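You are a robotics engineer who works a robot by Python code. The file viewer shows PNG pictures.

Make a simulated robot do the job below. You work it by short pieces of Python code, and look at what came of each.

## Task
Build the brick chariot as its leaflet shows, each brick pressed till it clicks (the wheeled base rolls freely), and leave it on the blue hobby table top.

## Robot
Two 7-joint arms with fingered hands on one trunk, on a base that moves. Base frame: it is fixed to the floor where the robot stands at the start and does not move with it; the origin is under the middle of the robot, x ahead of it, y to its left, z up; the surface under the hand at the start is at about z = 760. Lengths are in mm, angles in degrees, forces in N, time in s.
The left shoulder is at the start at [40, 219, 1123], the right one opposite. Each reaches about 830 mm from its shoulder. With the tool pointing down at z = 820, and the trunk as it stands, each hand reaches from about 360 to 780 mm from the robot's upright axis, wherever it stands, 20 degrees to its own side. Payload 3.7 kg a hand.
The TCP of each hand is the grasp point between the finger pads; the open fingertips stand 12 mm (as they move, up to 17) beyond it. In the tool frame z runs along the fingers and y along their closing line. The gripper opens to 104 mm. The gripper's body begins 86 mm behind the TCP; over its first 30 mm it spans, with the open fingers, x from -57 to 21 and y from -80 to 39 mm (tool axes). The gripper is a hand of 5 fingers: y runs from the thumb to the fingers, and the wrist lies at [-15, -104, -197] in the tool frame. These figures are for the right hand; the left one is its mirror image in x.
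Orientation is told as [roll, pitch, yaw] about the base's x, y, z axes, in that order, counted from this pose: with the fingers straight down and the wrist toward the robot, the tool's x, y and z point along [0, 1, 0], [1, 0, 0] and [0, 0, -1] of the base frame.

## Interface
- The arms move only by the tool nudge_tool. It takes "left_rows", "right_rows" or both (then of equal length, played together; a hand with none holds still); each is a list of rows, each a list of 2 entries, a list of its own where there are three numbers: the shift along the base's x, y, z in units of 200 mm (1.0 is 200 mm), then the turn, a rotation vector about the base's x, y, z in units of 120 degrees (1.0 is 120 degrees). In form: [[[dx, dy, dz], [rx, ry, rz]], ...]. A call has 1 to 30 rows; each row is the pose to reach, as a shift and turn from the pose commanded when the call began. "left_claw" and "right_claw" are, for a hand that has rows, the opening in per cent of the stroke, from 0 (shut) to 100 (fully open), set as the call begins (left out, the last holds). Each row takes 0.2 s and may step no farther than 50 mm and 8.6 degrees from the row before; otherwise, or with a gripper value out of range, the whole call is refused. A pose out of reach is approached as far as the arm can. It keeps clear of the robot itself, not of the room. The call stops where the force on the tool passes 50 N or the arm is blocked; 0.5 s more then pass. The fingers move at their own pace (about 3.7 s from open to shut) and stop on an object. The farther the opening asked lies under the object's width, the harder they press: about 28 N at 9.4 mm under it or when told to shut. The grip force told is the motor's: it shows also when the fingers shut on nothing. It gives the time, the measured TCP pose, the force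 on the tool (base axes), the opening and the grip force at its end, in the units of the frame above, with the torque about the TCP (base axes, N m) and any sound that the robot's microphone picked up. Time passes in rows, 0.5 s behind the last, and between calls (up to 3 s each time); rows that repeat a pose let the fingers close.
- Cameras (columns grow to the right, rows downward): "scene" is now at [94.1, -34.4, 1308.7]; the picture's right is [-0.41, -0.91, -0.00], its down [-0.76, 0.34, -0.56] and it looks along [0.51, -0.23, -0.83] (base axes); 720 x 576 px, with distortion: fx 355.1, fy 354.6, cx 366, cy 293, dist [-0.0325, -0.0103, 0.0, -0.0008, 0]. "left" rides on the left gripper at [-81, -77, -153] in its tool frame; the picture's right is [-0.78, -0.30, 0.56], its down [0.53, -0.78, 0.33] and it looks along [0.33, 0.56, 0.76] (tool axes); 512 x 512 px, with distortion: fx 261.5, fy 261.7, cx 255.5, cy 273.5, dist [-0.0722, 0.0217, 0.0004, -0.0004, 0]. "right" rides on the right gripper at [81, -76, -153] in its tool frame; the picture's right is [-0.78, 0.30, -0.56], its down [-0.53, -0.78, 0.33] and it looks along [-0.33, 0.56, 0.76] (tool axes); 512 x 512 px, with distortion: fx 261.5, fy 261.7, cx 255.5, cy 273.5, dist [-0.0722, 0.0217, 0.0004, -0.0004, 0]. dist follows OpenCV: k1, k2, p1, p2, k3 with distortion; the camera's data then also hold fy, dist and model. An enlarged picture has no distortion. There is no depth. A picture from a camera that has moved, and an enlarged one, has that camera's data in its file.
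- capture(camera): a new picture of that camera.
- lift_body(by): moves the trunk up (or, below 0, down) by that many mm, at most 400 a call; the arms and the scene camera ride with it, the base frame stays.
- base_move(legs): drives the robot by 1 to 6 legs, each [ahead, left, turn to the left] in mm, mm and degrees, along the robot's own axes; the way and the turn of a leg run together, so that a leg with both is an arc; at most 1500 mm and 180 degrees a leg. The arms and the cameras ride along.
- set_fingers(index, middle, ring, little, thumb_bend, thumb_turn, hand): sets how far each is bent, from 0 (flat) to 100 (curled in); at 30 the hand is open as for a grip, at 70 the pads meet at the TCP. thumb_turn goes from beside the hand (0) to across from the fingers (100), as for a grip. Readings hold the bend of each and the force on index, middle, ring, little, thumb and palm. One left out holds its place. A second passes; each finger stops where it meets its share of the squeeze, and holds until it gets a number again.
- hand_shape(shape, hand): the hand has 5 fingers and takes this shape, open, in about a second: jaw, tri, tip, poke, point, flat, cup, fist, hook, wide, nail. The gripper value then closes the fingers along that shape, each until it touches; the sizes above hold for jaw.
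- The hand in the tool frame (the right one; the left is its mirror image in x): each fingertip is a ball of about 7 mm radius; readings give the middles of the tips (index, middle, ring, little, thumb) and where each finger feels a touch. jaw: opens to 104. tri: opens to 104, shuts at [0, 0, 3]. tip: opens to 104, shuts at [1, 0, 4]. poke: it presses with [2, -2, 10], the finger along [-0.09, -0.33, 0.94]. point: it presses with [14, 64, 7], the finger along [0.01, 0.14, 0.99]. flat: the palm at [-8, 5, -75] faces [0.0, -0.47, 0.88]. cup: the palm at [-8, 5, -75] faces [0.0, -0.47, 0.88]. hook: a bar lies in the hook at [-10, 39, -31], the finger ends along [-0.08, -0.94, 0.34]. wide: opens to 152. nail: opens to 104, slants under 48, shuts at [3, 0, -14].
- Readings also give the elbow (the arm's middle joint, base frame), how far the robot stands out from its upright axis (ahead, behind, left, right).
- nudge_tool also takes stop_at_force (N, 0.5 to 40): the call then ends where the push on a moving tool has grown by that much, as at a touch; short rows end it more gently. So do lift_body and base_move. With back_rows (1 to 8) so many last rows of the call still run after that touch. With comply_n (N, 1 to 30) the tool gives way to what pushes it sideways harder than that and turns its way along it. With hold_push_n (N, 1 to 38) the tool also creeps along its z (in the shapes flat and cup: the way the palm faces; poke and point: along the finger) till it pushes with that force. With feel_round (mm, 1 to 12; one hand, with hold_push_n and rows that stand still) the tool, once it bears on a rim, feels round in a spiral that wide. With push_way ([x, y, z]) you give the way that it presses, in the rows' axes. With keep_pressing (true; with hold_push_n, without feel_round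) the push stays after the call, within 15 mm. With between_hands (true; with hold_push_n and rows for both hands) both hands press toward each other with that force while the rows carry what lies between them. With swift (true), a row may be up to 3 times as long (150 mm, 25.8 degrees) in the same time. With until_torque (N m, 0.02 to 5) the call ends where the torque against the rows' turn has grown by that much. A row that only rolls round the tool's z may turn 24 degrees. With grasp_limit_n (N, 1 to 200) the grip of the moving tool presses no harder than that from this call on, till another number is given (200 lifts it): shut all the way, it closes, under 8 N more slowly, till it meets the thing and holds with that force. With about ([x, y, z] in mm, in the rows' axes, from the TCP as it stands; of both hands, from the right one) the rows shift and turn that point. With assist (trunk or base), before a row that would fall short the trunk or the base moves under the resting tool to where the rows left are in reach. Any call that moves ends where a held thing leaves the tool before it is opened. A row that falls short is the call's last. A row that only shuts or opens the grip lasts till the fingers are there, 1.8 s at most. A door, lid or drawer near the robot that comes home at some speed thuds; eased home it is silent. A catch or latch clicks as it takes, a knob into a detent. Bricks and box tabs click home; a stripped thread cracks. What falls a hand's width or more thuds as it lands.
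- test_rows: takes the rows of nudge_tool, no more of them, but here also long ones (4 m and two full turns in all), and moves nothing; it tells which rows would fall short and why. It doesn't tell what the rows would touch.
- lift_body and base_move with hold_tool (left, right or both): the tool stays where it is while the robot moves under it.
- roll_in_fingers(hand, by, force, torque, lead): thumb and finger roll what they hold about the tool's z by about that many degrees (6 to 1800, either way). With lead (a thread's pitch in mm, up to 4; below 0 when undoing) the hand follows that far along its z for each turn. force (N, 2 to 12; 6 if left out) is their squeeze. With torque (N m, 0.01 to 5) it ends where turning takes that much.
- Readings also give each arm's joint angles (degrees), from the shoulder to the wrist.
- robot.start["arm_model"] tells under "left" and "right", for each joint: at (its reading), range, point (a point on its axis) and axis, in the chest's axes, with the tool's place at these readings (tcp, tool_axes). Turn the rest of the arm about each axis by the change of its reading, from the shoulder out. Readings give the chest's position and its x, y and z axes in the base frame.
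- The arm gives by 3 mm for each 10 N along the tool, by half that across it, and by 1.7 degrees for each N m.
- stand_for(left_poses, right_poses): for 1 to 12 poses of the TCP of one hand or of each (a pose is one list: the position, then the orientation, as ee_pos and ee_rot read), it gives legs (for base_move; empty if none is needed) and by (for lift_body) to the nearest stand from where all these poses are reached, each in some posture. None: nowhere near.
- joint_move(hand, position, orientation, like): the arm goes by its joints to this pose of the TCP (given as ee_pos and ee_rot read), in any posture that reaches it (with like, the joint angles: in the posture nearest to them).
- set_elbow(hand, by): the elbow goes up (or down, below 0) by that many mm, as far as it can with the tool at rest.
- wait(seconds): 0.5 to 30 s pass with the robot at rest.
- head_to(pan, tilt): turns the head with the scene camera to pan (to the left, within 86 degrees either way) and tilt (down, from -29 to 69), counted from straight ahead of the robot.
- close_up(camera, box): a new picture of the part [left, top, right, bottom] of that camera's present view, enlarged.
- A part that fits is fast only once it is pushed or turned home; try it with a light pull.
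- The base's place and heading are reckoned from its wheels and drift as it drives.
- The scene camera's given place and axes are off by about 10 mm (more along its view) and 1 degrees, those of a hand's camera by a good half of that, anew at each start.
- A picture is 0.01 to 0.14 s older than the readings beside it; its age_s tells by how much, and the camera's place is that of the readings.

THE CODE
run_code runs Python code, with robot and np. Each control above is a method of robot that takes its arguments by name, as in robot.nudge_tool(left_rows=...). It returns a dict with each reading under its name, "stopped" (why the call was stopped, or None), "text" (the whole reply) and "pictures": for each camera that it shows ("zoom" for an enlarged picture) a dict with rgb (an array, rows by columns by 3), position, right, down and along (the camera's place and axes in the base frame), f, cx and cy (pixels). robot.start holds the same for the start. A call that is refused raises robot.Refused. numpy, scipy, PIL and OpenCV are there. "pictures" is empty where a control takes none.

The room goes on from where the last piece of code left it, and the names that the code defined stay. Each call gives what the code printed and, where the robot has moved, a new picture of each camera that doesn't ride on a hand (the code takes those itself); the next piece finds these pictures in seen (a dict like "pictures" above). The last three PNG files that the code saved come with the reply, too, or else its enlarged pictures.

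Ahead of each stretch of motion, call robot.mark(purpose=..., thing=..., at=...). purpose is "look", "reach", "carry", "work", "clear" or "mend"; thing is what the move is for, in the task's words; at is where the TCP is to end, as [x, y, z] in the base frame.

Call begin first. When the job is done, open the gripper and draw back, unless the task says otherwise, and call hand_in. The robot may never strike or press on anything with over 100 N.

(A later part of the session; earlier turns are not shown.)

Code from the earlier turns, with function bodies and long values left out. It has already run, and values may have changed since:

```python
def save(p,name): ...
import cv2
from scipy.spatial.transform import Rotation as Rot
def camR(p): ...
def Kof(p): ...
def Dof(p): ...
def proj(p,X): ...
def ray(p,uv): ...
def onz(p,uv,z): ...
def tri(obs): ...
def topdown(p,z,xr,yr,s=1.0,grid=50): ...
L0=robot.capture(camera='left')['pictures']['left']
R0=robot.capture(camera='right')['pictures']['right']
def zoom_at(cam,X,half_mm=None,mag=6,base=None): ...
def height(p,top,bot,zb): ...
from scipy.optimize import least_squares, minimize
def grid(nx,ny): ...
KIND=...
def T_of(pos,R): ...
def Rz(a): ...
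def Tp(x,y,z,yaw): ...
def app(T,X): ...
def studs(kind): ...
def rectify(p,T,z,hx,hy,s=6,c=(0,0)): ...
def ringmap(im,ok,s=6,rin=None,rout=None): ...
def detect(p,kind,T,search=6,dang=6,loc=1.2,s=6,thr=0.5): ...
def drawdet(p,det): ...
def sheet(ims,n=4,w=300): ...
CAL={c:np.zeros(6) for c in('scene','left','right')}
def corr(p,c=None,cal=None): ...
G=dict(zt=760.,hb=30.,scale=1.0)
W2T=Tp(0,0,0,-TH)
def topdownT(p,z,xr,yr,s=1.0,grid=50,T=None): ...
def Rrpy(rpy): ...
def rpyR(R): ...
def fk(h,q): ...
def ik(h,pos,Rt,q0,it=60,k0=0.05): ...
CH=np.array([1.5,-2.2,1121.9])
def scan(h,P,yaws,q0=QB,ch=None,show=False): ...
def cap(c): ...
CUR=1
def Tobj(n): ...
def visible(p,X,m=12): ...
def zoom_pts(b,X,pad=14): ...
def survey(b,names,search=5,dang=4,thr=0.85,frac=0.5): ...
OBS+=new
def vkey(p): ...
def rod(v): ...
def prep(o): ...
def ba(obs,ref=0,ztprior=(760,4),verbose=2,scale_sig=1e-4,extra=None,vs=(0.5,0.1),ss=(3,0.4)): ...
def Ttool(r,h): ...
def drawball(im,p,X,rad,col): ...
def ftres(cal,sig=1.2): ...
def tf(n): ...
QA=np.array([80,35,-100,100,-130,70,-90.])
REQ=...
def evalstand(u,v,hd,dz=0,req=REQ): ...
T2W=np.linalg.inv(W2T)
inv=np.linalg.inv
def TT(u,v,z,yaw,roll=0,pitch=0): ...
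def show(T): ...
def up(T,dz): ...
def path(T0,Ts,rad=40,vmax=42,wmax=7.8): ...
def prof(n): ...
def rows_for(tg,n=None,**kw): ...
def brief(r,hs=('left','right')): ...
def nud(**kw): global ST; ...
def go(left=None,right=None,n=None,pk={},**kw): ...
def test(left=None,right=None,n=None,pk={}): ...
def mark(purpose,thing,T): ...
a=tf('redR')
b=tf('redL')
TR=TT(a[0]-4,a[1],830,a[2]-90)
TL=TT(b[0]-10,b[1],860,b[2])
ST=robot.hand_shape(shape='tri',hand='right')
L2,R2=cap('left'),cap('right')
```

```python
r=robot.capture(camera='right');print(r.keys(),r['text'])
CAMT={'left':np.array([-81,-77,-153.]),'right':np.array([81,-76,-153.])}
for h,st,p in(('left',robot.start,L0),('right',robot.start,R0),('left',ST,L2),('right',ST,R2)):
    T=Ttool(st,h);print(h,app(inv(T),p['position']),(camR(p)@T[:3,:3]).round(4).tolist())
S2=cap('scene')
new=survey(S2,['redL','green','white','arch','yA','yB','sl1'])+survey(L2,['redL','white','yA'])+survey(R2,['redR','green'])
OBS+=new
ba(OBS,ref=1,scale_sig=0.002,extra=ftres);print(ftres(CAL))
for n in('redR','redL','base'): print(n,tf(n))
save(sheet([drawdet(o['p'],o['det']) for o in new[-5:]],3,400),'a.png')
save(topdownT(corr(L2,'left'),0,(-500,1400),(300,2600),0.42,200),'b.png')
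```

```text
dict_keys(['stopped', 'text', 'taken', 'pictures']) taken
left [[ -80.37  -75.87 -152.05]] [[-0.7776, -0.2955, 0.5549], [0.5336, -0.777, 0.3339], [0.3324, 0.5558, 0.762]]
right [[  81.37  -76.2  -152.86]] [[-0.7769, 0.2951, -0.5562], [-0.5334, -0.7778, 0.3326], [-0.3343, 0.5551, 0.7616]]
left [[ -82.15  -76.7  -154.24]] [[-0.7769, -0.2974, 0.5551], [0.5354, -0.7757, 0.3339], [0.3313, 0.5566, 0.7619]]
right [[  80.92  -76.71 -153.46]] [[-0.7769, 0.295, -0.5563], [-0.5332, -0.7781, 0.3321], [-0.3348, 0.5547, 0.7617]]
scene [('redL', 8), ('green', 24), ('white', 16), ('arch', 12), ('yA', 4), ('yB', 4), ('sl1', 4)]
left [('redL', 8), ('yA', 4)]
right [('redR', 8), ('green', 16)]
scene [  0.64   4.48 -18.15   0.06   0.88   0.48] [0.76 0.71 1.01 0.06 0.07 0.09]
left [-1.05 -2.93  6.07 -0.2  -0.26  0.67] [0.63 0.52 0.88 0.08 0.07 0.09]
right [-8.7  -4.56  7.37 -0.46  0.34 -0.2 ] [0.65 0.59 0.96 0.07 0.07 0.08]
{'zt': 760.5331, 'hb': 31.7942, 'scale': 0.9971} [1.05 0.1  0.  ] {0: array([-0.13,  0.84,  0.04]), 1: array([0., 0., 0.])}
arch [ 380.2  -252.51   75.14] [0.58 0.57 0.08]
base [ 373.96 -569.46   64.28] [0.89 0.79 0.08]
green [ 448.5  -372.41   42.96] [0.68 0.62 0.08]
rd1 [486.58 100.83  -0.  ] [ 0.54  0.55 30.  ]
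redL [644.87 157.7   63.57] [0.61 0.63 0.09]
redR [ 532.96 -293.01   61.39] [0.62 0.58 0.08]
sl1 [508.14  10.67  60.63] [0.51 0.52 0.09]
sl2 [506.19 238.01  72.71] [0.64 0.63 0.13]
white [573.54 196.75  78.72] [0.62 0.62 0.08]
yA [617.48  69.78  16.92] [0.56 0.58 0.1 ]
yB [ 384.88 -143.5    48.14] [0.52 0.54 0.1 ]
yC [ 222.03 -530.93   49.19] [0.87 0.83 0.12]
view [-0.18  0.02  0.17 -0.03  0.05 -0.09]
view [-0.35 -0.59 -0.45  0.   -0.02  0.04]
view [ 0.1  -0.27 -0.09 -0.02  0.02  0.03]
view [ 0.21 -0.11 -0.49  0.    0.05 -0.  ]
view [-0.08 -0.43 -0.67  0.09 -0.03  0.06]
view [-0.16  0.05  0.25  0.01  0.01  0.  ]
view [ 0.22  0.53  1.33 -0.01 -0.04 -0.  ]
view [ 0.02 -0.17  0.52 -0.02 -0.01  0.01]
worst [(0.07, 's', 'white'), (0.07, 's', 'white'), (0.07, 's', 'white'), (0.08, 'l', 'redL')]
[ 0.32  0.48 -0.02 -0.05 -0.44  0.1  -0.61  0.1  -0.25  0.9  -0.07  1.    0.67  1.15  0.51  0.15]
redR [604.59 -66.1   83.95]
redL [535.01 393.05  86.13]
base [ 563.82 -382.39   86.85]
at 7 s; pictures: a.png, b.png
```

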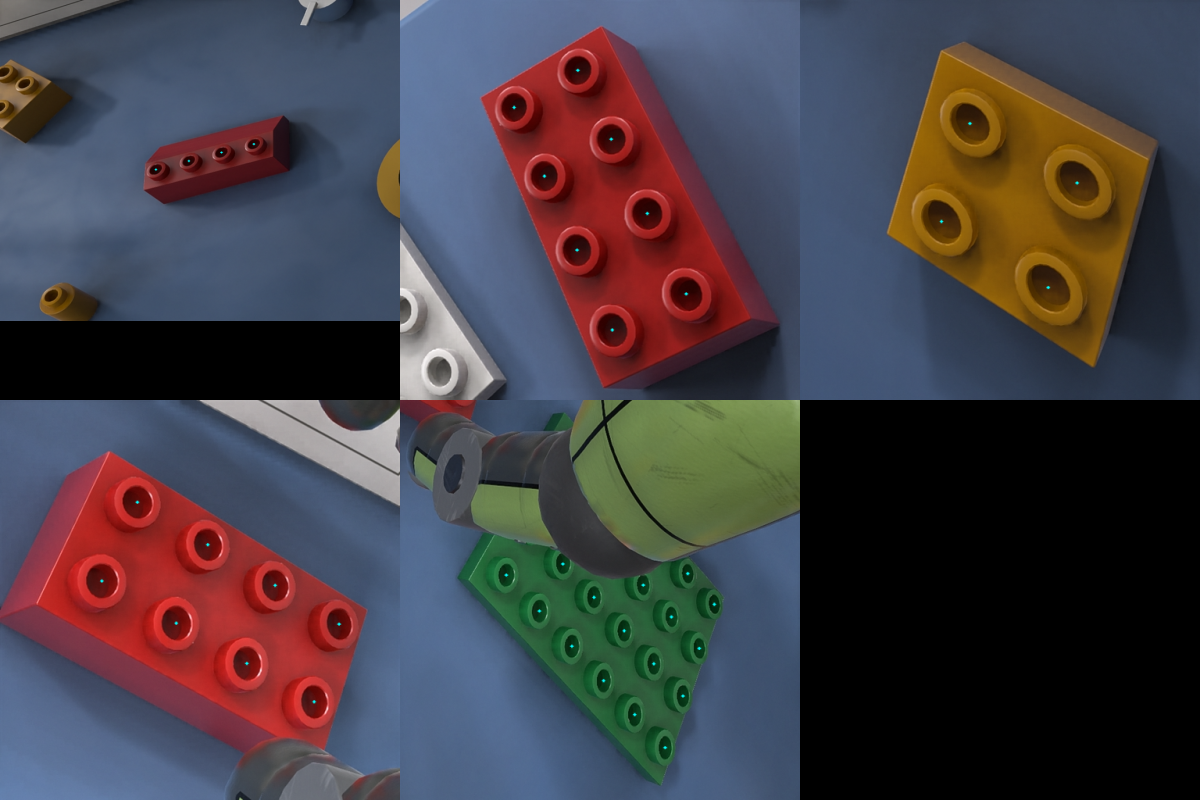

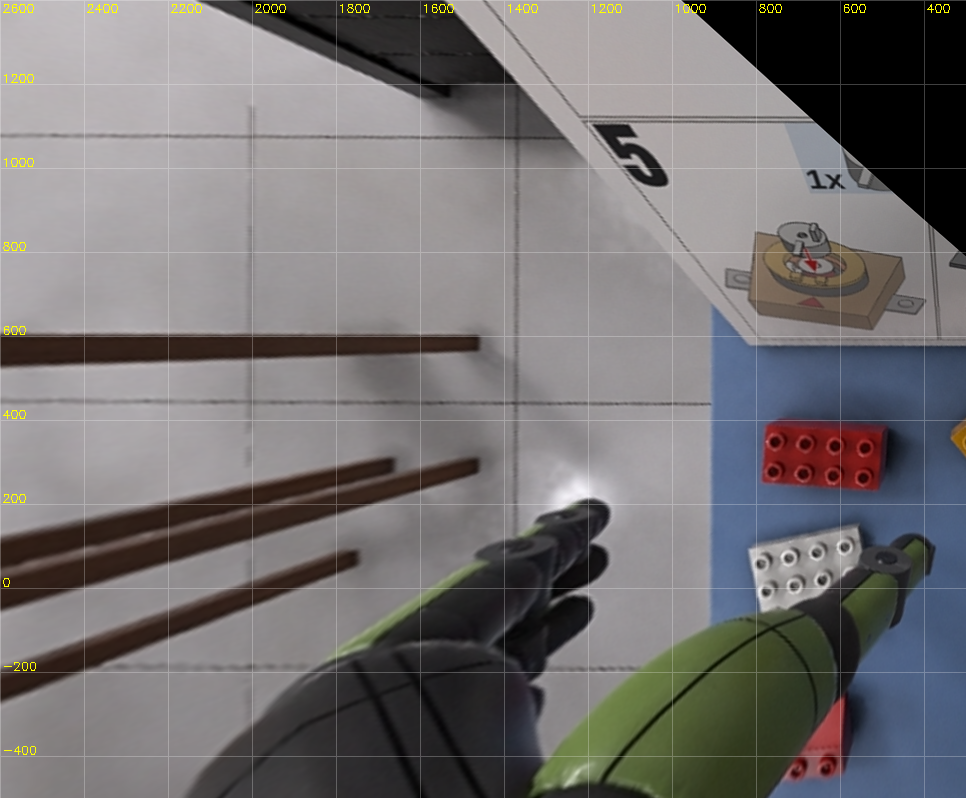

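```python
def orth(R): U,_,V=np.linalg.svd(R);return U@V
MR={'right':orth(np.array([[-0.7769,0.2955,-0.5559],[-0.5336,-0.7775,0.3329],[-0.3337,0.5554,0.7618]]))}
MR['left']=orth(np.array([[-0.7769,-0.2955,0.5559],[0.5336,-0.7775,0.3329],[0.3337,0.5554,0.7618]]))
CAMT={'left':np.array([-81.1,-76.5,-153.1]),'right':np.array([81.1,-76.5,-153.1])}
def Tcam(p):
    h=p['cam'];R=orth(camR(p)).T@MR[h];return T_of(p['position']-R@CAMT[h],R)
def Tmix(A,B,w=0.5):
    R=Rot.from_rotvec(w*Rot.from_matrix(B[:3,:3]@A[:3,:3].T).as_rotvec()).as_matrix()@A[:3,:3];return T_of(A[:3,3]*(1-w)+B[:3,3]*w,R)
def rows_for(tg,n=None,**kw):
    ps={h:path(Tcam(cap(h)),Ts,**kw) for h,Ts in tg.items()}
    L=max(s[-1] for s,_ in ps.values()); m=2
    while prof(m)[1]<L: m+=1
    m=max(m,n or 0); out={}
    for h,(s,pts) in ps.items():
        f=prof(m)[0]*s[-1]; q=np.stack([np.interp(f,s,pts[:,k]) for k in range(6)],1)
        out[h+'_rows']=[[(a[:3]/200).tolist(),(a[3:]/120).tolist()] for a in q]
    return out
Z=[[0,0,0],[0,0,0]]
a=tf('redR');TG=TT(a[0]+0.6,a[1],777.3,a[2]-90)
mark('reach','first red brick',TG)
go(right=[up(TG,25),TG],n=5)
R3=cap('right');print(show(TG),show(Tcam(R3)))
z=zoom_pts(R3,app(Tobj('redR'),studs('b24')),pad=30)
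```

```text
right pose [606.85 -67.53 776.6    0.1    0.    -6.64] F [0.3, -0.5, 0.5] M [-0.04, -0.01, -0.06] w 49.0 g 0.0 ff [0.0, 0.9, 0.0, 0.0, 0.0, 0.0]
   tips [[8.3, 32.3, 4.1], [-8.6, 32.0, 3.9], [-25.1, -7.0, -55.7], [-36.2, -8.7, -61.7], [-0.5, -33.5, 3.8]] q [60.5, 18.5, -71.1, 77.3, -152.1, 74.1, -114.9]
  >> right_touch: [-, [-8.4, 51.9, -4.2], -, -, -]
  >> right joints allow a turn about the tool's z of: [70.0, -40.0]
t 7.8 stopped None
[605.19 -66.1  777.3    0.     0.    -6.05] [607.9  -67.06 778.36  -0.     0.03  -6.42]
at 8 s; pictures: scene, 103_zoom.png
```

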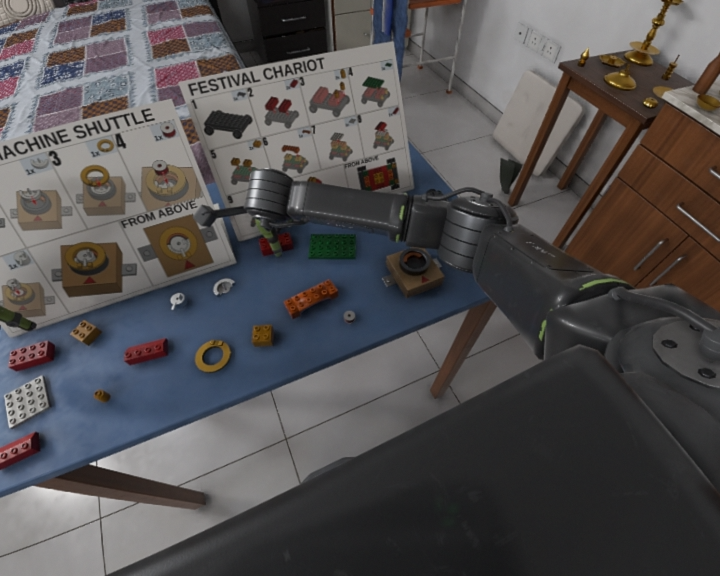

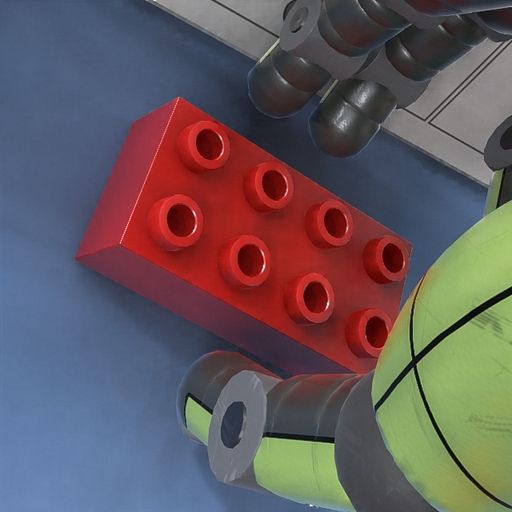

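```python
def fitpose(views,T0,P=None,sig=(5,5,5,8,8,8)):
    # views: list of (corrected picture, det); P: model points
    P=P*G['scale']; c=P.mean(0)
    def mk(x): return T0@T_of(c+x[:3],rod(x[3:]))@T_of(-c,np.eye(3))
    def res(x):
        T=mk(x);r=[]
        for pc,det in views:
            X=app(T,P[[d[0] for d in det]]);D=(X.mean(0)-pc['position'])@pc['along']
            r.append(((proj(pc,X)-np.array([d[1] for d in det]))*D/pc['f']).ravel()/0.05)
        return np.r_[np.concatenate(r),x/np.array(sig)]
    s=least_squares(res,np.zeros(6)); s=least_squares(res,s.x,loss='cauchy',f_scale=2.5)
    return mk(s.x),np.sqrt((s.fun[:-6]**2).mean())*0.05,np.sqrt(np.diag(np.linalg.pinv(s.jac.T@s.jac)))
def boxedges(kind):
    k=KIND[kind];a,b=k['n'][0]*8-.1,k['n'][1]*8-.1;h=k['h'];z0=h-8 if kind=='base' else 0
    if kind=='round':
        t=np.linspace(0,2*np.pi,30);return [np.c_[7.5*np.cos(t),7.5*np.sin(t),0*t+z] for z in(0,h)]
    b0=0 if kind=='slope' else -b
    E=[np.array([[-a,-b,z0],[a,-b,z0],[a,b,z0],[-a,b,z0],[-a,-b,z0]]),np.array([[-a,b0,h],[a,b0,h],[a,b,h],[-a,b,h],[-a,b0,h]])]
    return E+[np.array([E[0][i],E[1][i]]) for i in range(4)]
def overlay(im,pc,kind,T,col=(0,255,255)):
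    for e in boxedges(kind):
        uv=proj(pc,app(T,e*G['scale']))
        if (uv>-5000).all(): cv2.polylines(im,[np.round(uv*16).astype(np.int32)],False,col,1,cv2.LINE_AA,4)
    return im
def locate(b,kind,T0,search=5,dang=8,sig=(5,5,5,8,8,8),thr=0.85,use=None,pad=16,z=None,quiet=False):
    P=studs(kind); z=z or zoom_pts(b,app(T0,P if use is None else P[use]),pad=pad); pc=corr(z); T=T0
    for it in range(2):
        d=detect(pc,kind,T,search=search if it==0 else 1,dang=dang if it==0 else 0,thr=thr,loc=1.8 if it==0 else 1.0)
        if use is not None: d=[x for x in d if x[0] in use]
        if not d: print('none found');return None,z['rgb'].copy()
        T,e,sd=fitpose([(pc,d)],T0,P,sig)
    if not quiet: print(' ',b['cam'],kind,len(d),'studs rms',round(e,3),'sd',sd)
    locate.last=(z,d)
    return T,overlay(drawdet(z,d),pc,kind,T)
def showo(T):
    A=W2T@T;return np.r_[A[:3,3],Rot.from_matrix(A[:3,:3]).as_euler('zxy',degrees=True)[[1,2,0]]].round(2)
Tb,im=locate(R3,'b24',Tobj('redR'));print(showo(Tb),app(inv(Tcam(R3)),Tb[:3,3]))
def sh(du,dv,dz,rv=(0,0,0)): return [(T2W[:3,:3]@np.array([du,dv,dz])/200).tolist(),(T2W[:3,:3]@np.array(rv)/120).tolist()]
nud(right_rows=[sh(-2.8,0.8,-0.5)]*8,right_claw=0)
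R4=cap('right');Tb,im=locate(R4,'b24',Tb);print(showo(Tb),app(inv(Tcam(R4)),Tb[:3,3]),show(Tcam(R4)));save(im,'a.png')
```

```text
right b24 8 studs rms 0.01 sd [0.15 0.12 0.25 0.22 0.18 0.09]
[606.07 -66.05 759.99  -0.13  -0.03  84.03] [[ 0.8  -1.92 18.37]]
right pose [603.34 -65.85 775.8    0.1   -0.1   -6.64] F [-0.2, 0.0, 0.7] M [-0.02, -0.03, 0.0] w 21.8 g 28.0 ff [14.4, 12.4, 0.1, 0.0, 26.8, 0.1]
   tips [[9.9, 18.0, 4.6], [-10.2, 19.2, 3.7], [-25.2, -7.4, -61.8], [-35.4, -7.5, -68.0], [-0.3, -21.3, 2.9]] q [60.3, 18.6, -71.2, 77.8, -152.4, 74.3, -114.5]
  >> left_mean force: [-0.02, -0.08, 0.08]
  >> right_mean force: [0.06, 0.15, -0.07]
  >> right_touch: [[9.8, 14.4, 4.7], [-10.5, 15.3, 3.0], -, -, [0.1, -15.9, 2.9]]
  >> right joints allow a turn about the tool's z of: [70.0, -40.0]
t 9.6 stopped None
  right b24 7 studs rms 0.015 sd [0.17 0.14 0.27 0.25 0.19 0.09]
[604.23 -66.17 761.8   -1.31   0.51  84.41] [[-0.64 -0.64 15.87]] [604.92 -65.61 777.67  -0.01  -0.05  -6.4 ]
at 10 s; pictures: scene, a.png
```

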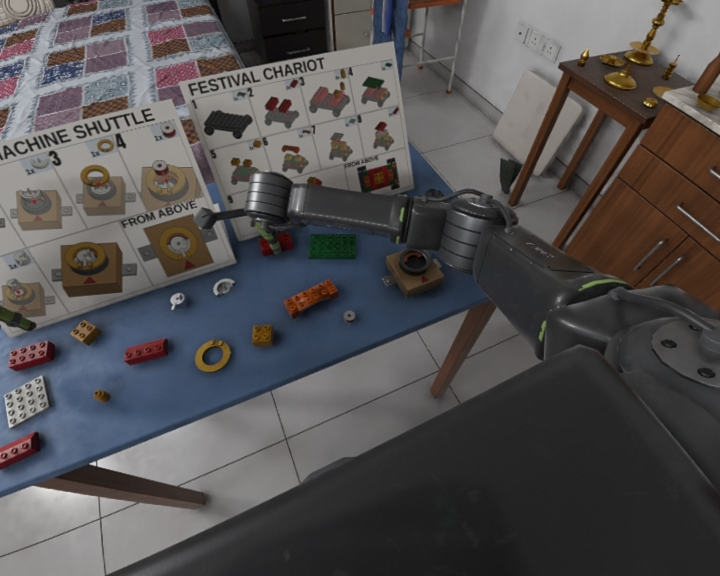

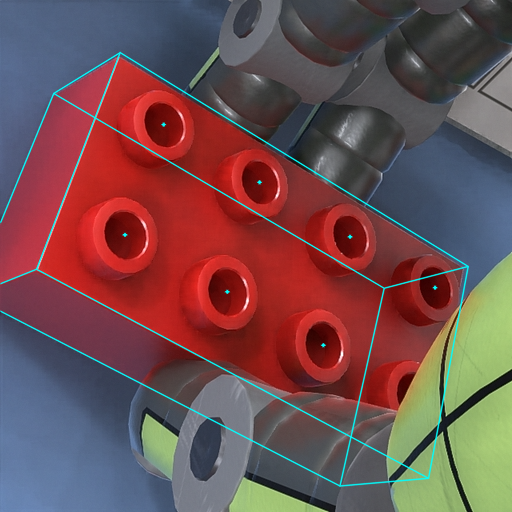

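```python
def Ton(Tbase,x,y,z,yaw): return Tbase@Tp(x*G['scale'],y*G['scale'],(G['hb']+z)*G['scale'],yaw)
REL={'right':inv(Tcam(R4))@Tb}
TB=Tobj('base')
Tt=Ton(TB,-32,0,0,-90)@inv(REL['right']);print(show(Tt))
way=[TT(598,-68,835,-10),TT(565,-390,850,-88),up(Tt,12)]
test(right=way)
```

```text
[ 562.29 -414.8   808.12    1.35   -0.41  -93.98]
15 rows
every row is in reach
right fingertips at the last pose, as now bent (base frame): [[360.0, -620.0, 815.0], [341.0, -611.0, 816.0], [338.0, -580.0, 880.0], [328.0, -574.0, 886.0], [369.0, -579.0, 816.0]]
at 10 s; pictures: scene
```

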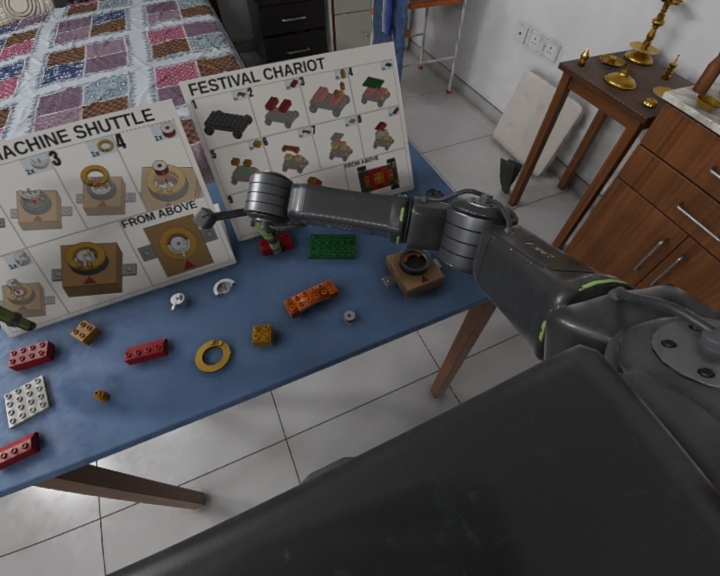

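```python
mark('carry','first red brick',Tt)
go(right=way)
R5=cap('right');Tc=Tcam(R5)
Tb,im1=locate(R5,'b24',Tc@REL['right'])
TBm,im2=locate(R5,'base',TB,sig=(5,5,2,.3,.3,3),dang=3)
print(showo(Tb),showo(TBm),showo(TB));print(app(inv(Tc),Tb[:3,3]))
save(np.hstack([im1,im2]),'a.png')
```

```text
right pose [ 559.25 -415.31  818.4     1.8    -0.3   -93.64] F [-0.3, 0.0, -0.5] M [0.0, -0.01, -0.02] w 21.7 g 27.5 ff [14.6, 11.3, 0.1, 0.0, 26.1, 0.0]
   tips [[7.6, 17.7, 4.6], [-9.1, 18.5, 2.7], [-24.5, -5.0, -66.2], [-37.1, -5.9, -70.7], [1.1, -22.5, 3.1]] q [70.9, 44.0, -77.4, 71.1, -135.9, 102.3, -61.0]
  >> right_touch: [[8.7, 14.1, 4.3], [-9.4, 14.1, 3.4], -, -, [1.1, -17.3, 2.5]]
  >> right joints allow a turn about the tool's z of: [50.0, -100.0]
t 13.5 stopped None
  right b24 7 studs rms 0.02 sd [0.16 0.14 0.28 0.26 0.2  0.1 ]
  right base 18 studs rms 0.012 sd [0.01 0.04 0.09 0.09 0.1  0.03]
[ 560.05 -415.82  803.92   -0.03    0.16   -4.05] [ 563.12 -385.78  760.59    0.1     0.12   86.91] [ 563.82 -382.39  760.53    0.      0.     86.85]
[[-0.33 -1.04 15.83]]
at 14 s; pictures: scene, a.png
```

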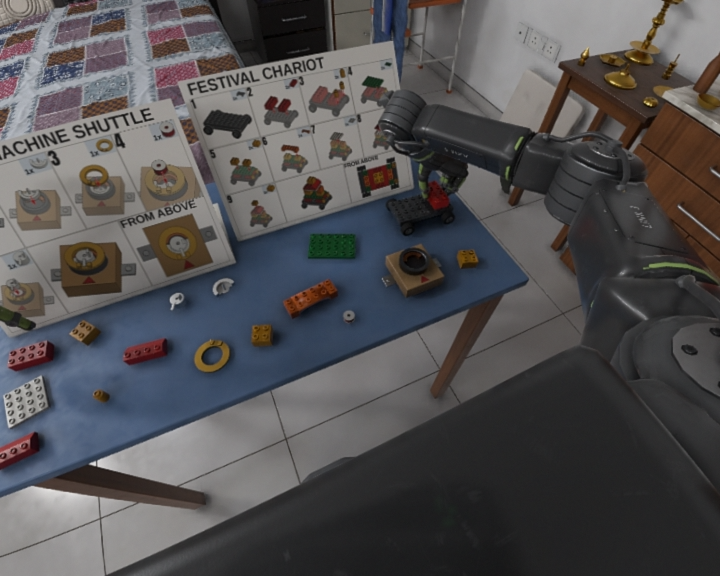

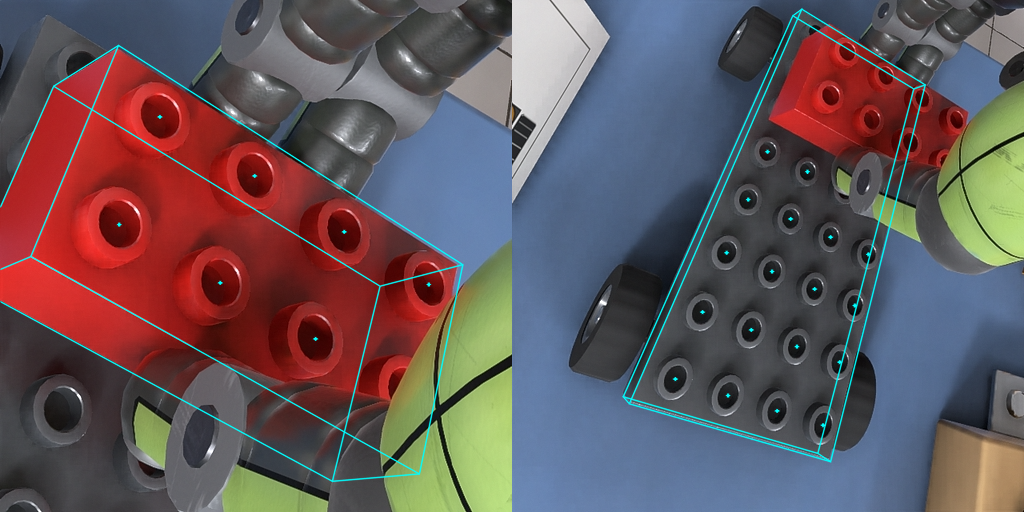

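```python
z,d=locate.last;OBS.append(dict(p=z,cam='right',obj='base',kind='base',det=d,stand=CUR))
ba(OBS,ref=1,scale_sig=0.002,extra=ftres,verbose=1,vs=(0.7,0.12))
def err(Tt,Tb):
    D=Tt@inv(Tb);return np.r_[W2T[:3,:3]@(Tt[:3,3]-Tb[:3,3]),W2T[:3,:3]@np.degrees(Rot.from_matrix(D[:3,:3]).as_rotvec())].round(2)
Tb,im1=locate(R5,'b24',Tb);TBm,im2=locate(R5,'base',TBm,sig=(5,5,2,.3,.3,3),dang=3)
print('hand',err(Ton(TBm,-32,0,0,-90),Tb))
S5=cap('scene')
Tb2,im1=locate(S5,'b24',Tb,sig=(3,3,.5,.3,.3,1));TB2,im2=locate(S5,'base',TBm,sig=(5,5,.5,.3,.3,3),dang=3)
print('scene',err(Ton(TB2,-32,0,0,-90),Tb2))
save(np.hstack([im1[:570],im2[:570]]),'a.png')
```

```text
scene [  1.32   4.99 -19.4    0.06   0.92   0.53] [0.75 0.75 0.98 0.07 0.08 0.09]
left [-0.94 -2.78  5.2  -0.16 -0.24  0.72] [0.64 0.55 0.89 0.08 0.08 0.09]
right [-8.29 -3.45  6.56 -0.47  0.35 -0.11] [0.6  0.51 0.84 0.08 0.07 0.08]
{'zt': 760.4558, 'hb': 31.8448, 'scale': 0.9985} [1.01 0.1  0.  ] {0: array([-0.14,  0.43,  0.05]), 1: array([0., 0., 0.])}
view [-0.36 -0.72 -0.57 -0.01 -0.    0.04]
view [ 0.15 -0.26 -0.11 -0.02  0.03  0.03]
view [ 0.5  -0.21 -0.74  0.    0.06  0.  ]
view [ 0.07 -0.25 -0.81  0.06 -0.01  0.04]
view [-0.11  0.07  0.24  0.01  0.01  0.01]
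view [ 0.13  0.7   1.74  0.01 -0.06  0.01]
view [ 0.21 -0.49  1.11 -0.03  0.01 -0.02]
view [-0.27  0.58 -0.32 -0.02 -0.01  0.09]
worst [(0.07, 's', 'white'), (0.07, 's', 'white'), (0.07, 's', 'white'), (0.08, 'l', 'redL')]
  right b24 7 studs rms 0.02 sd [0.16 0.15 0.28 0.26 0.2  0.1 ]
  right base 18 studs rms 0.015 sd [0.01 0.04 0.09 0.09 0.1  0.03]
hand [  1.31  -1.93 -11.84   0.11   0.02   0.93]
  scene b24 7 studs rms 0.048 sd [0.52 0.37 0.51 0.16 0.1  0.09]
  scene base 21 studs rms 0.056 sd [0.16 0.25 0.26 0.05 0.04 0.03]
scene [  1.87  -2.02 -11.91   0.13   0.23   0.85]
at 14 s; pictures: a.png
```

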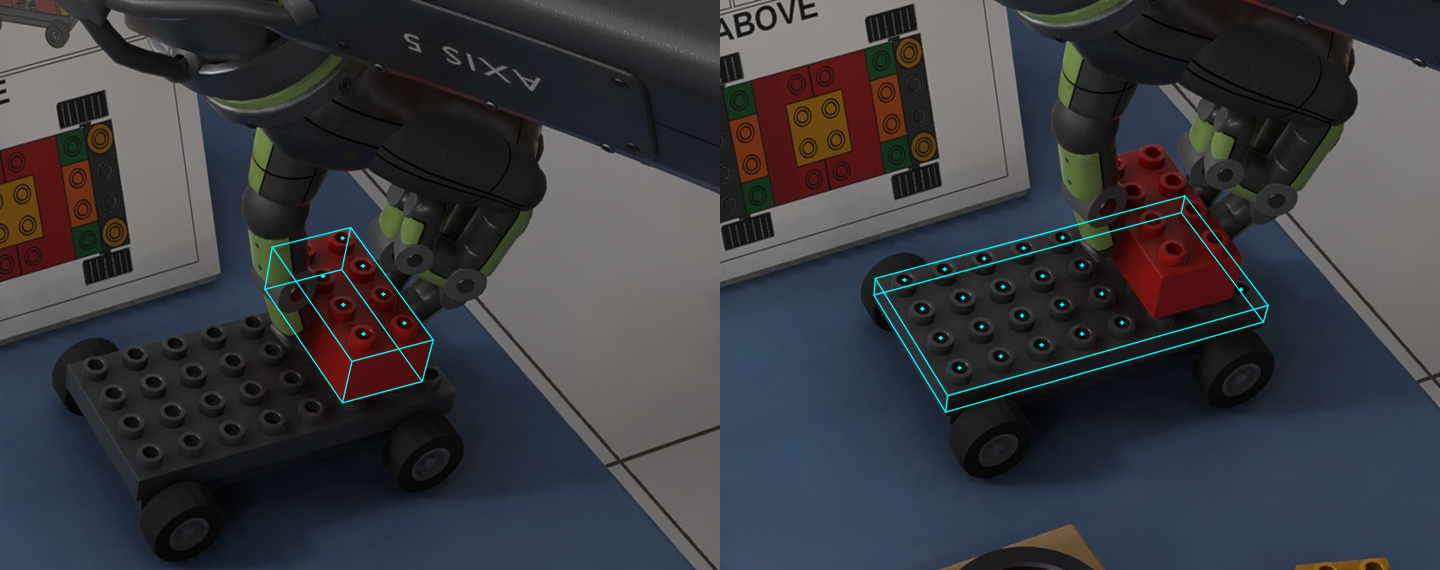

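```python
def ramp(e,n=3,hold=0):
    e=np.array(e,float);f=np.sin(np.arange(1,n+1)/n*np.pi/2)
    return [sh(*(e[:3]*k),rv=e[3:]*k if len(e)>3 else (0,0,0)) for k in list(f)+[1]*hold]
nud(right_rows=ramp([1.5,-1.95,-6.8,0.1,0.05,0.9]))
R5=cap('right');Tb,im1=locate(R5,'b24',Tcam(R5)@REL['right']);TBm,im2=locate(R5,'base',TBm,sig=(5,5,2,.3,.3,3),dang=3)
print('hand',err(Ton(TBm,-32,0,0,-90),Tb),showo(TBm))
```

```text
right pose [ 562.52 -417.2   812.8     1.6    -0.4   -93.24] F [-0.1, 0.1, -1.2] M [0.01, -0.02, 0.02] w 21.1 g 27.3 ff [15.8, 12.2, 0.0, 0.0, 27.9, 0.0]
   tips [[8.2, 18.2, 3.7], [-9.6, 19.7, 4.1], [-24.5, -5.0, -66.2], [-37.1, -5.9, -70.7], [0.5, -20.9, 3.3]] q [70.5, 43.7, -77.6, 70.1, -136.2, 101.0, -61.6]
  >> right_touch: [[7.6, 14.8, 4.2], [-9.0, 14.9, 3.6], -, -, [1.7, -16.8, 3.0]]
  >> right joints allow a turn about the tool's z of: [50.0, -100.0]
t 14.4 stopped None
  right b24 7 studs rms 0.022 sd [0.16 0.15 0.28 0.25 0.2  0.1 ]
  right base 18 studs rms 0.01 sd [0.01 0.04 0.09 0.09 0.09 0.03]
hand [-0.45  0.47 -6.03 -0.3   0.19  0.09] [ 562.74 -383.16  759.25    0.09    0.08   86.84]
at 14 s; pictures: scene, 126_zoom.png, 127_zoom.png
```

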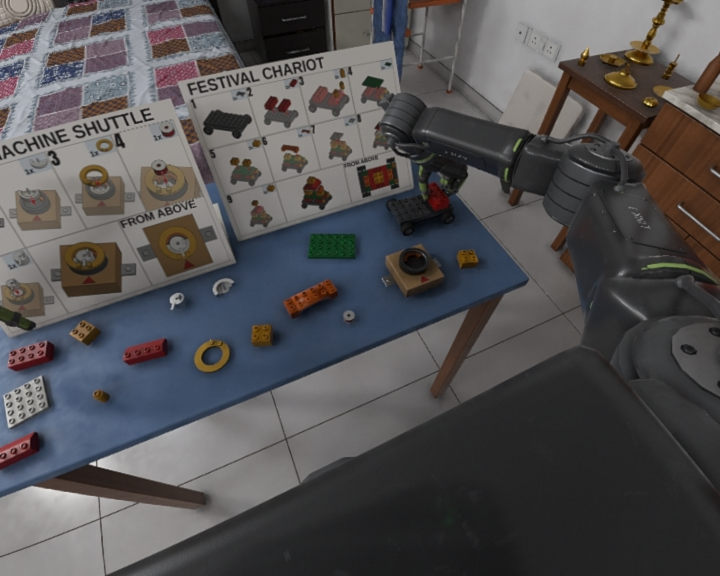

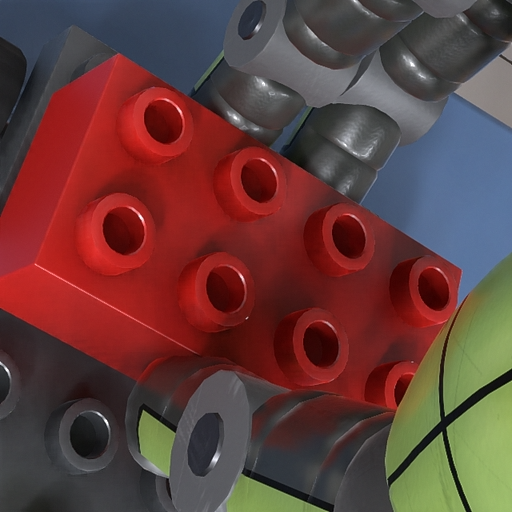

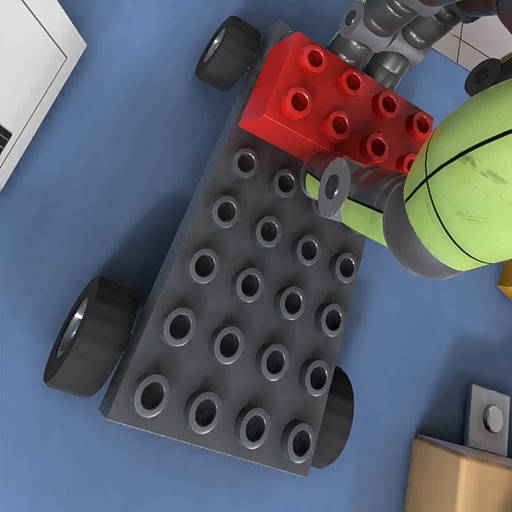

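```python
mark('work','first red brick',Tt)
nud(right_rows=[sh(-0.4,0.45,-1)]*8,hold_push_n=22,push_way=[0,0,-1])
R5=cap('right');Tb,im1=locate(R5,'b24',Tcam(R5)@REL['right']);TBm,im2=locate(R5,'base',TBm,sig=(5,5,2,.3,.3,3),dang=3)
print('hand',err(Ton(TBm,-32,0,0,-90),Tb),showo(TBm),app(inv(Tcam(R5)),Tb[:3,3]))
save(np.hstack([im1,im2]),'a.png')
```

```text
right pose [ 562.04 -417.08  808.      2.4    -0.5   -93.44] F [-0.9, 0.3, 23.2] M [0.11, 0.02, -0.07] w 22.2 g 27.9 ff [17.0, 15.0, 0.1, 0.0, 33.5, 0.0]
   tips [[8.1, 18.2, 3.2], [-8.6, 18.9, 3.4], [-24.5, -5.0, -66.2], [-37.1, -5.9, -70.7], [0.1, -21.3, 1.7]] q [69.9, 43.1, -77.8, 68.7, -136.7, 99.8, -61.1]
  >> left_mean force: [-0.04, -0.03, 0.19]
  >> right_mean force: [-0.69, 0.35, 17.85]
  >> right_touch: [[7.3, 14.9, 3.8], [-9.4, 15.0, 3.1], -, -, [-0.2, -17.9, 3.1]]
  >> right joints allow a turn about the tool's z of: [40.0, -100.0]
t 16.2 stopped None
  right b24 7 studs rms 0.019 sd [0.15 0.14 0.26 0.27 0.21 0.1 ]
  right base 18 studs rms 0.019 sd [0.01 0.04 0.09 0.09 0.09 0.03]
hand [ 0.16 -0.22 -1.97 -0.44 -2.84  0.12] [ 564.23 -383.53  759.36    0.06   -0.05   86.96] [[-2.28 -2.2  14.07]]
at 16 s; pictures: scene, a.png
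```

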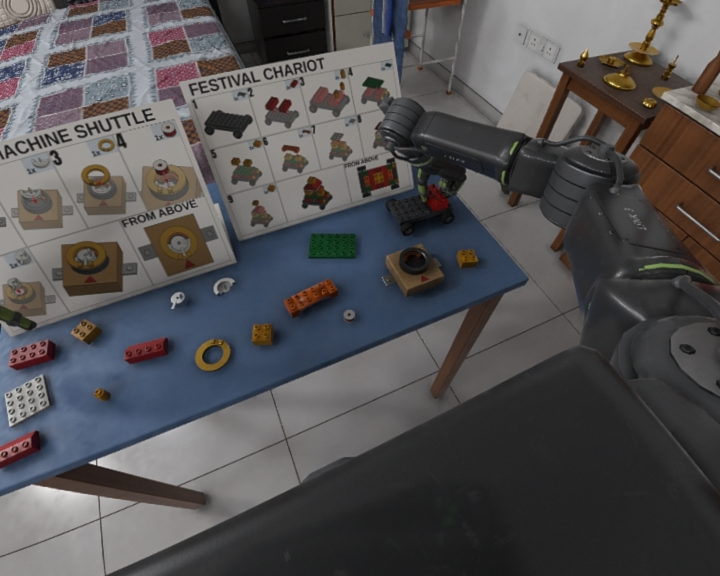

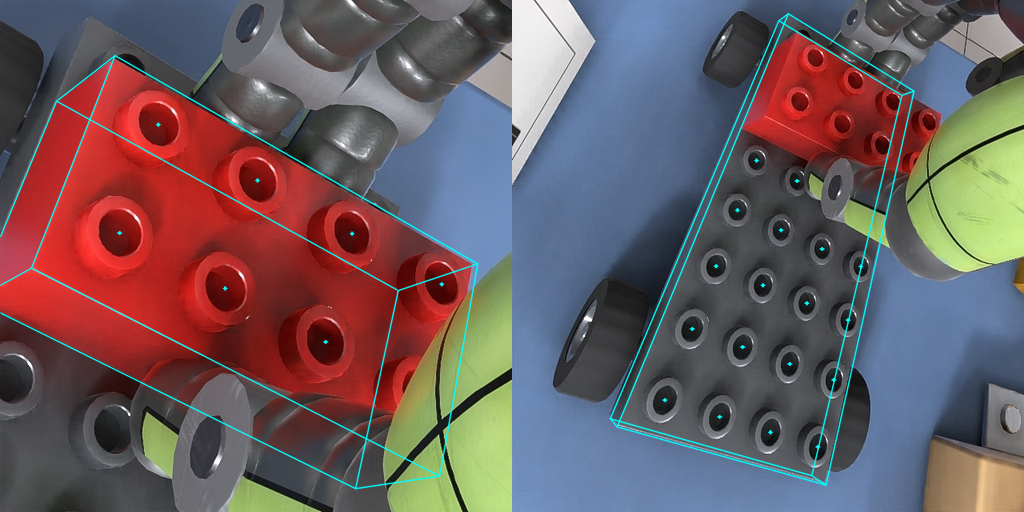

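```python
S5=cap('scene')
Tb2,im1=locate(S5,'b24',Tb,sig=(3,3,.5,2,2,1));z=locate.last[0];TB2,im2=locate(S5,'base',TBm,sig=(5,5,.5,.3,.3,3),dang=3)
print('scene',err(Ton(TB2,-32,0,0,-90),Tb2))
def crop(z,X,hw=110,k=4,gam=0.6):
    c=proj(corr(z),X)[0].astype(int);im=z['rgb'][max(c[1]-hw,0):c[1]+hw,max(c[0]-hw,0):c[0]+hw]
    return cv2.resize((255*(im/255.)**gam).astype(np.uint8),None,fx=k,fy=k,interpolation=cv2.INTER_CUBIC)
save(crop(z,Tb[:3,3]),'a.png')
z=zoom_pts(R5,app(Tb,[[32,0,0]]),pad=25);save((255*(z['rgb']/255.)**0.7).astype(np.uint8),'b.png')
```

```text
scene b24 7 studs rms 0.031 sd [0.5  0.35 0.45 0.18 0.1  0.09]
  scene base 19 studs rms 0.021 sd [0.16 0.25 0.26 0.05 0.05 0.04]
scene [-0.28  0.29 -1.5  -0.26 -2.42 -0.11]
at 16 s; pictures: a.png, b.png
```

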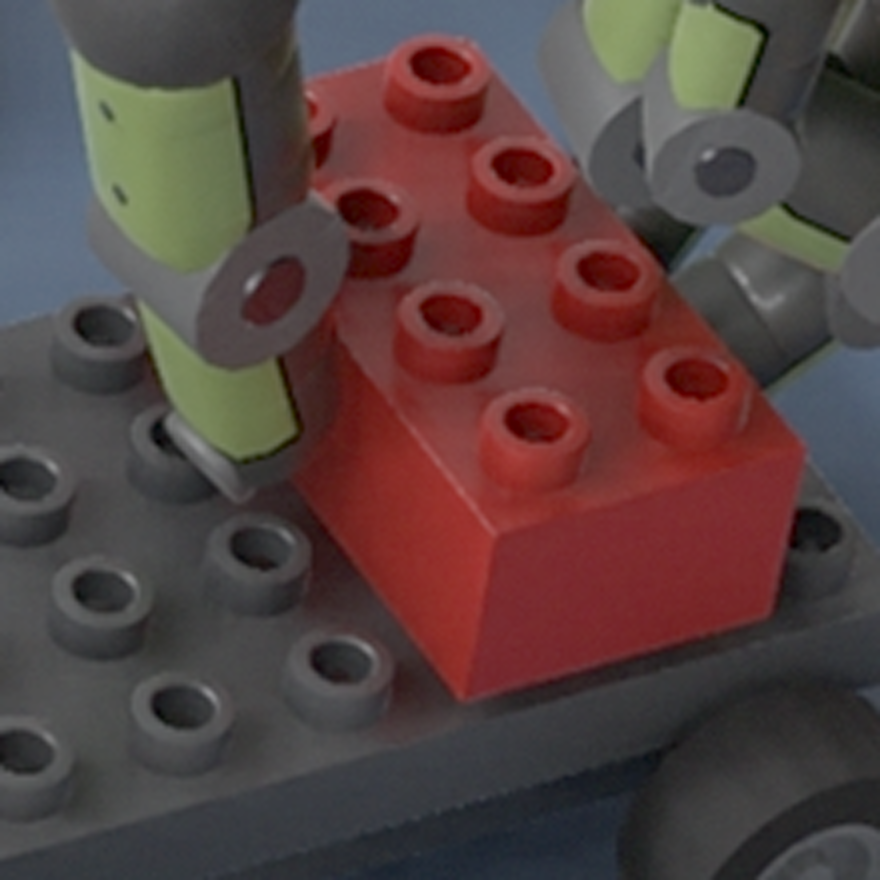

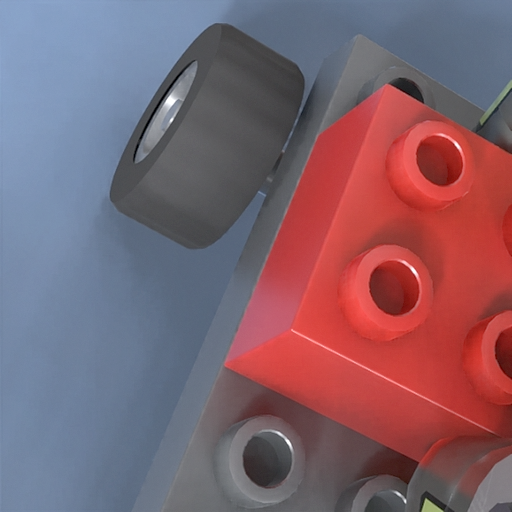

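```python
nud(right_rows=[Z]*6,hold_push_n=32,push_way=[0,0,-1],feel_round=2)
R5=cap('right');Tb,im1=locate(R5,'b24',Tb);TBm,im2=locate(R5,'base',TBm,sig=(5,5,2,.3,.3,3),dang=3)
print('hand',err(Ton(TBm,-32,0,0,-90),Tb),showo(TBm),app(inv(Tcam(R5)),Tb[:3,3]))
save(np.hstack([im1,im2]),'a.png')
```

```text
right pose [ 560.49 -419.35  808.      1.7    -0.4   -93.34] F [-1.8, 1.0, 5.2] M [0.0, 0.05, -0.04] w 21.8 g 27.9 ff [15.0, 13.8, 0.0, 0.1, 28.7, 0.0]
   tips [[8.1, 18.2, 3.2], [-9.7, 19.2, 3.1], [-24.5, -5.0, -66.2], [-37.1, -5.9, -70.7], [-0.2, -22.9, 3.4]] q [70.6, 43.5, -78.6, 69.4, -135.8, 100.2, -61.3]
  >> left_mean force: [0.03, 0.0, 0.05]
  >> right_mean force: [0.01, -0.04, 4.51]
  >> right_touch: [[7.5, 14.6, 4.1], [-9.9, 14.2, 3.4], -, -, [-0.1, -17.3, 2.6]]
  >> right joints allow a turn about the tool's z of: [40.0, -100.0]
  >> the right tool went since the first touch: [-2.0, -0.6, 0.8]
t 32.7 stopped None
  right b24 7 studs rms 0.021 sd [0.14 0.14 0.27 0.27 0.21 0.1 ]
  right base 18 studs rms 0.01 sd [0.01 0.04 0.08 0.09 0.09 0.03]
hand [ 0.08 -0.23 -1.99 -0.39 -2.89  0.15] [ 561.84 -383.74  760.41    0.03    0.01   87.23] [[-2.46 -2.34 14.81]]
at 33 s; pictures: scene, a.png
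```

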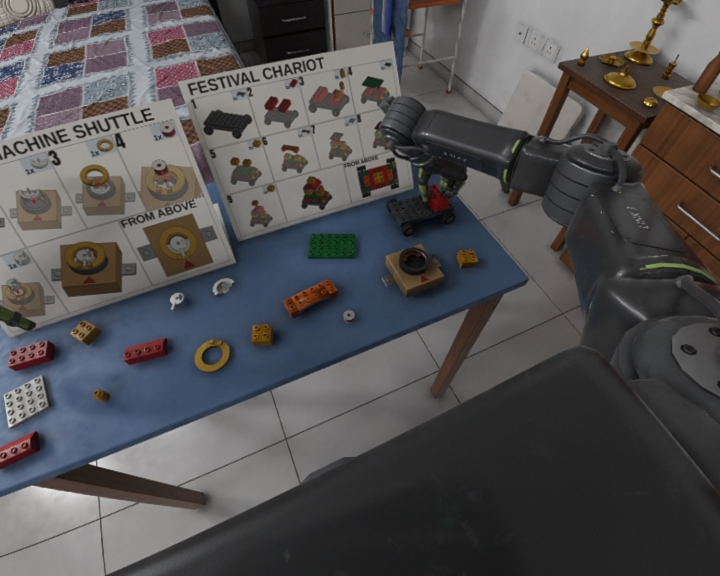

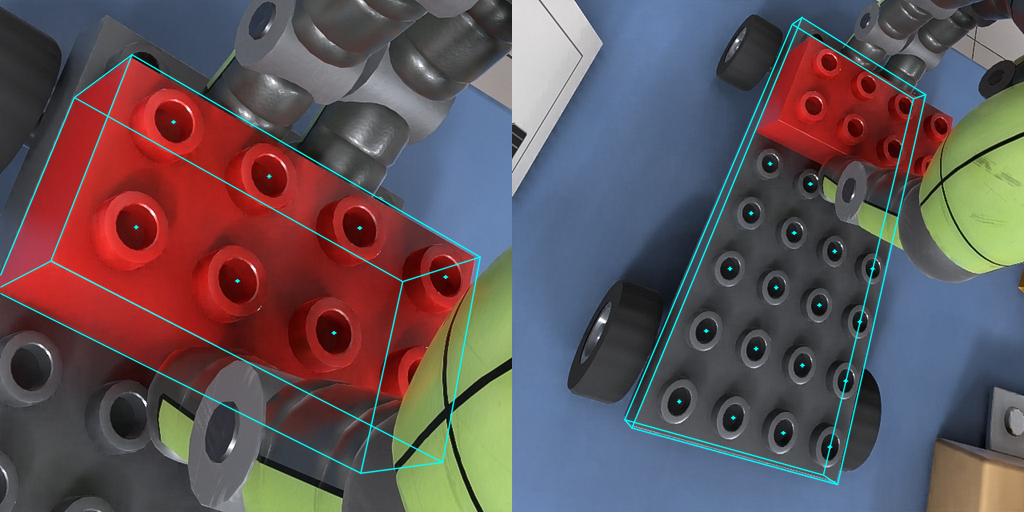

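```python
def meas(h,kind,tgt,Tb0=None,bkind='base',Tb_in=None,use=None,dang=5):
    global Tb,TBm,CP
    CP=cap(h);Tc=Tcam(CP)
    Tb,im1=locate(CP,kind,Tc@REL[h] if Tb0 is None else Tb0,dang=dang);meas.a=locate.last
    off=np.eye(4) if Tb_in is None else Ton(np.eye(4),*Tb_in)
    Tx,im2=locate(CP,bkind,TBm@off,sig=(5,5,2,.3,.3,3),dang=3,use=use);TBm=Tx@inv(off);meas.b=locate.last
    e=err(Ton(TBm,*tgt),Tb)
    print('ERR',e,'base',showo(TBm),'in hand',app(inv(Tc),Tb[:3,3]),'tool',show(Tc))
    save(np.hstack([im1,im2]),'a.png');return e
nud(right_rows=[sh(0.5,0,0)]*10,hold_push_n=36,push_way=[0,0,-1])
meas('right','b24',(-32,0,0,-90),Tb)
```

```text
right pose [ 562.55 -418.06  806.9     2.4    -0.2   -93.44] F [-5.6, 1.7, 34.6] M [0.22, -0.08, -0.08] w 22.5 g 27.6 ff [20.4, 15.1, 0.1, 0.0, 44.2, 0.0]
   tips [[8.1, 18.2, 3.2], [-10.2, 17.8, 2.8], [-24.5, -5.0, -66.2], [-37.1, -5.9, -70.7], [-1.3, -21.7, 1.9]] q [70.2, 43.1, -78.5, 68.0, -136.0, 98.9, -61.4]
  >> left_mean force: [0.05, -0.01, 0.04]
  >> right_mean force: [-4.77, 2.28, 32.18]
  >> right_touch: [[6.9, 14.6, 6.2], [-10.0, 14.5, 3.4], -, -, [-0.1, -20.0, 4.9]]
  >> right joints allow a turn about the tool's z of: [40.0, -100.0]
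t 35.0 stopped None
  right b24 7 studs rms 0.025 sd [0.14 0.14 0.28 0.28 0.21 0.1 ]
  right base 18 studs rms 0.021 sd [0.01 0.04 0.09 0.09 0.09 0.03]
ERR [ 0.09 -0.2  -1.97 -0.31 -2.99  0.08] base [ 561.13 -384.94  758.79   -0.      0.05   87.33] in hand [[-3.21 -2.57 13.81]] tool [ 562.1  -419.29  806.5     2.26   -0.36  -93.31]
at 35 s; pictures: scene, a.png
```

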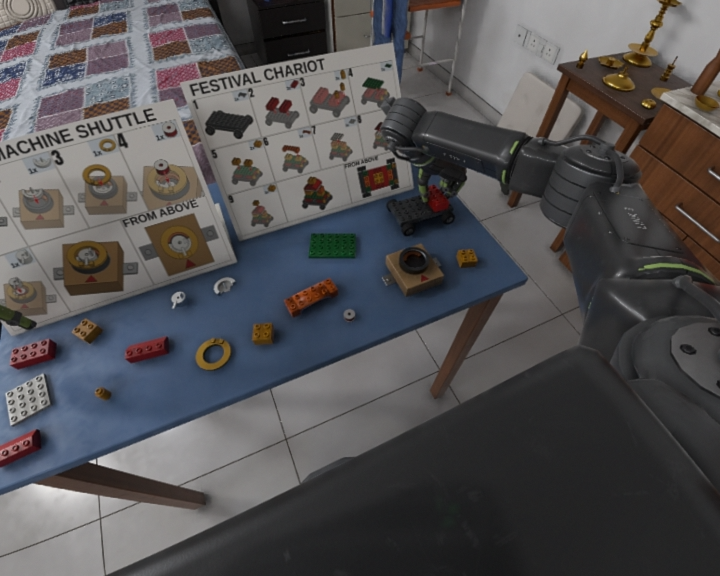

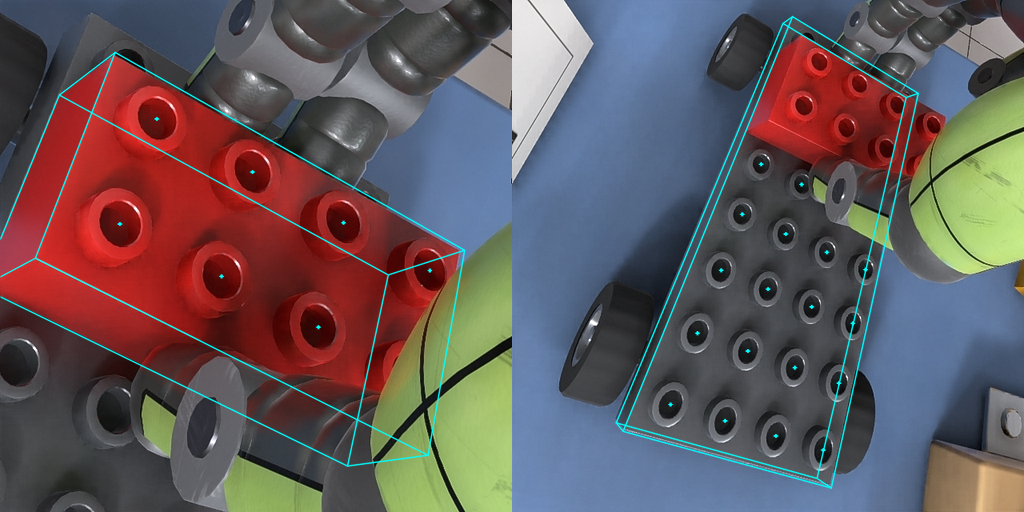

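```python
nud(right_rows=ramp([-5.5,0,0,0,-1.5,0],6,2),hold_push_n=3,push_way=[0,0,-1])
meas('right','b24',(-32,0,0,-90),Tb)
```

```text
right pose [ 557.3  -416.88  809.2     2.8    -0.3   -93.34] F [2.7, -0.5, 3.6] M [0.05, 0.02, -0.03] w 22.3 g 27.8 ff [15.3, 13.2, 0.0, 0.1, 28.5, 0.1]
   tips [[8.1, 18.2, 3.2], [-10.2, 17.8, 2.8], [-24.5, -5.0, -66.2], [-37.1, -5.9, -70.7], [0.0, -21.6, 2.8]] q [70.1, 45.1, -78.5, 72.4, -135.9, 100.1, -59.5]
  >> left_mean force: [-0.25, -0.03, -0.3]
  >> right_mean force: [2.73, -1.36, 3.38]
  >> right_touch: [[8.0, 13.8, 3.7], [-10.1, 13.6, 3.1], -, -, [-0.6, -18.3, 3.3]]
  >> right joints allow a turn about the tool's z of: [50.0, -100.0]
t 36.8 stopped None
  right b24 7 studs rms 0.02 sd [0.13 0.14 0.27 0.28 0.21 0.1 ]
  right base 18 studs rms 0.016 sd [0.01 0.04 0.09 0.09 0.09 0.03]
ERR [ 0.12 -0.2  -1.84 -0.39 -2.99  0.08] base [ 559.68 -384.31  759.42   -0.03    0.01   86.39] in hand [[-2.09 -2.61 14.73]] tool [ 558.81 -418.57  807.89    2.7    -0.33  -93.14]
at 37 s; pictures: scene, a.png
```

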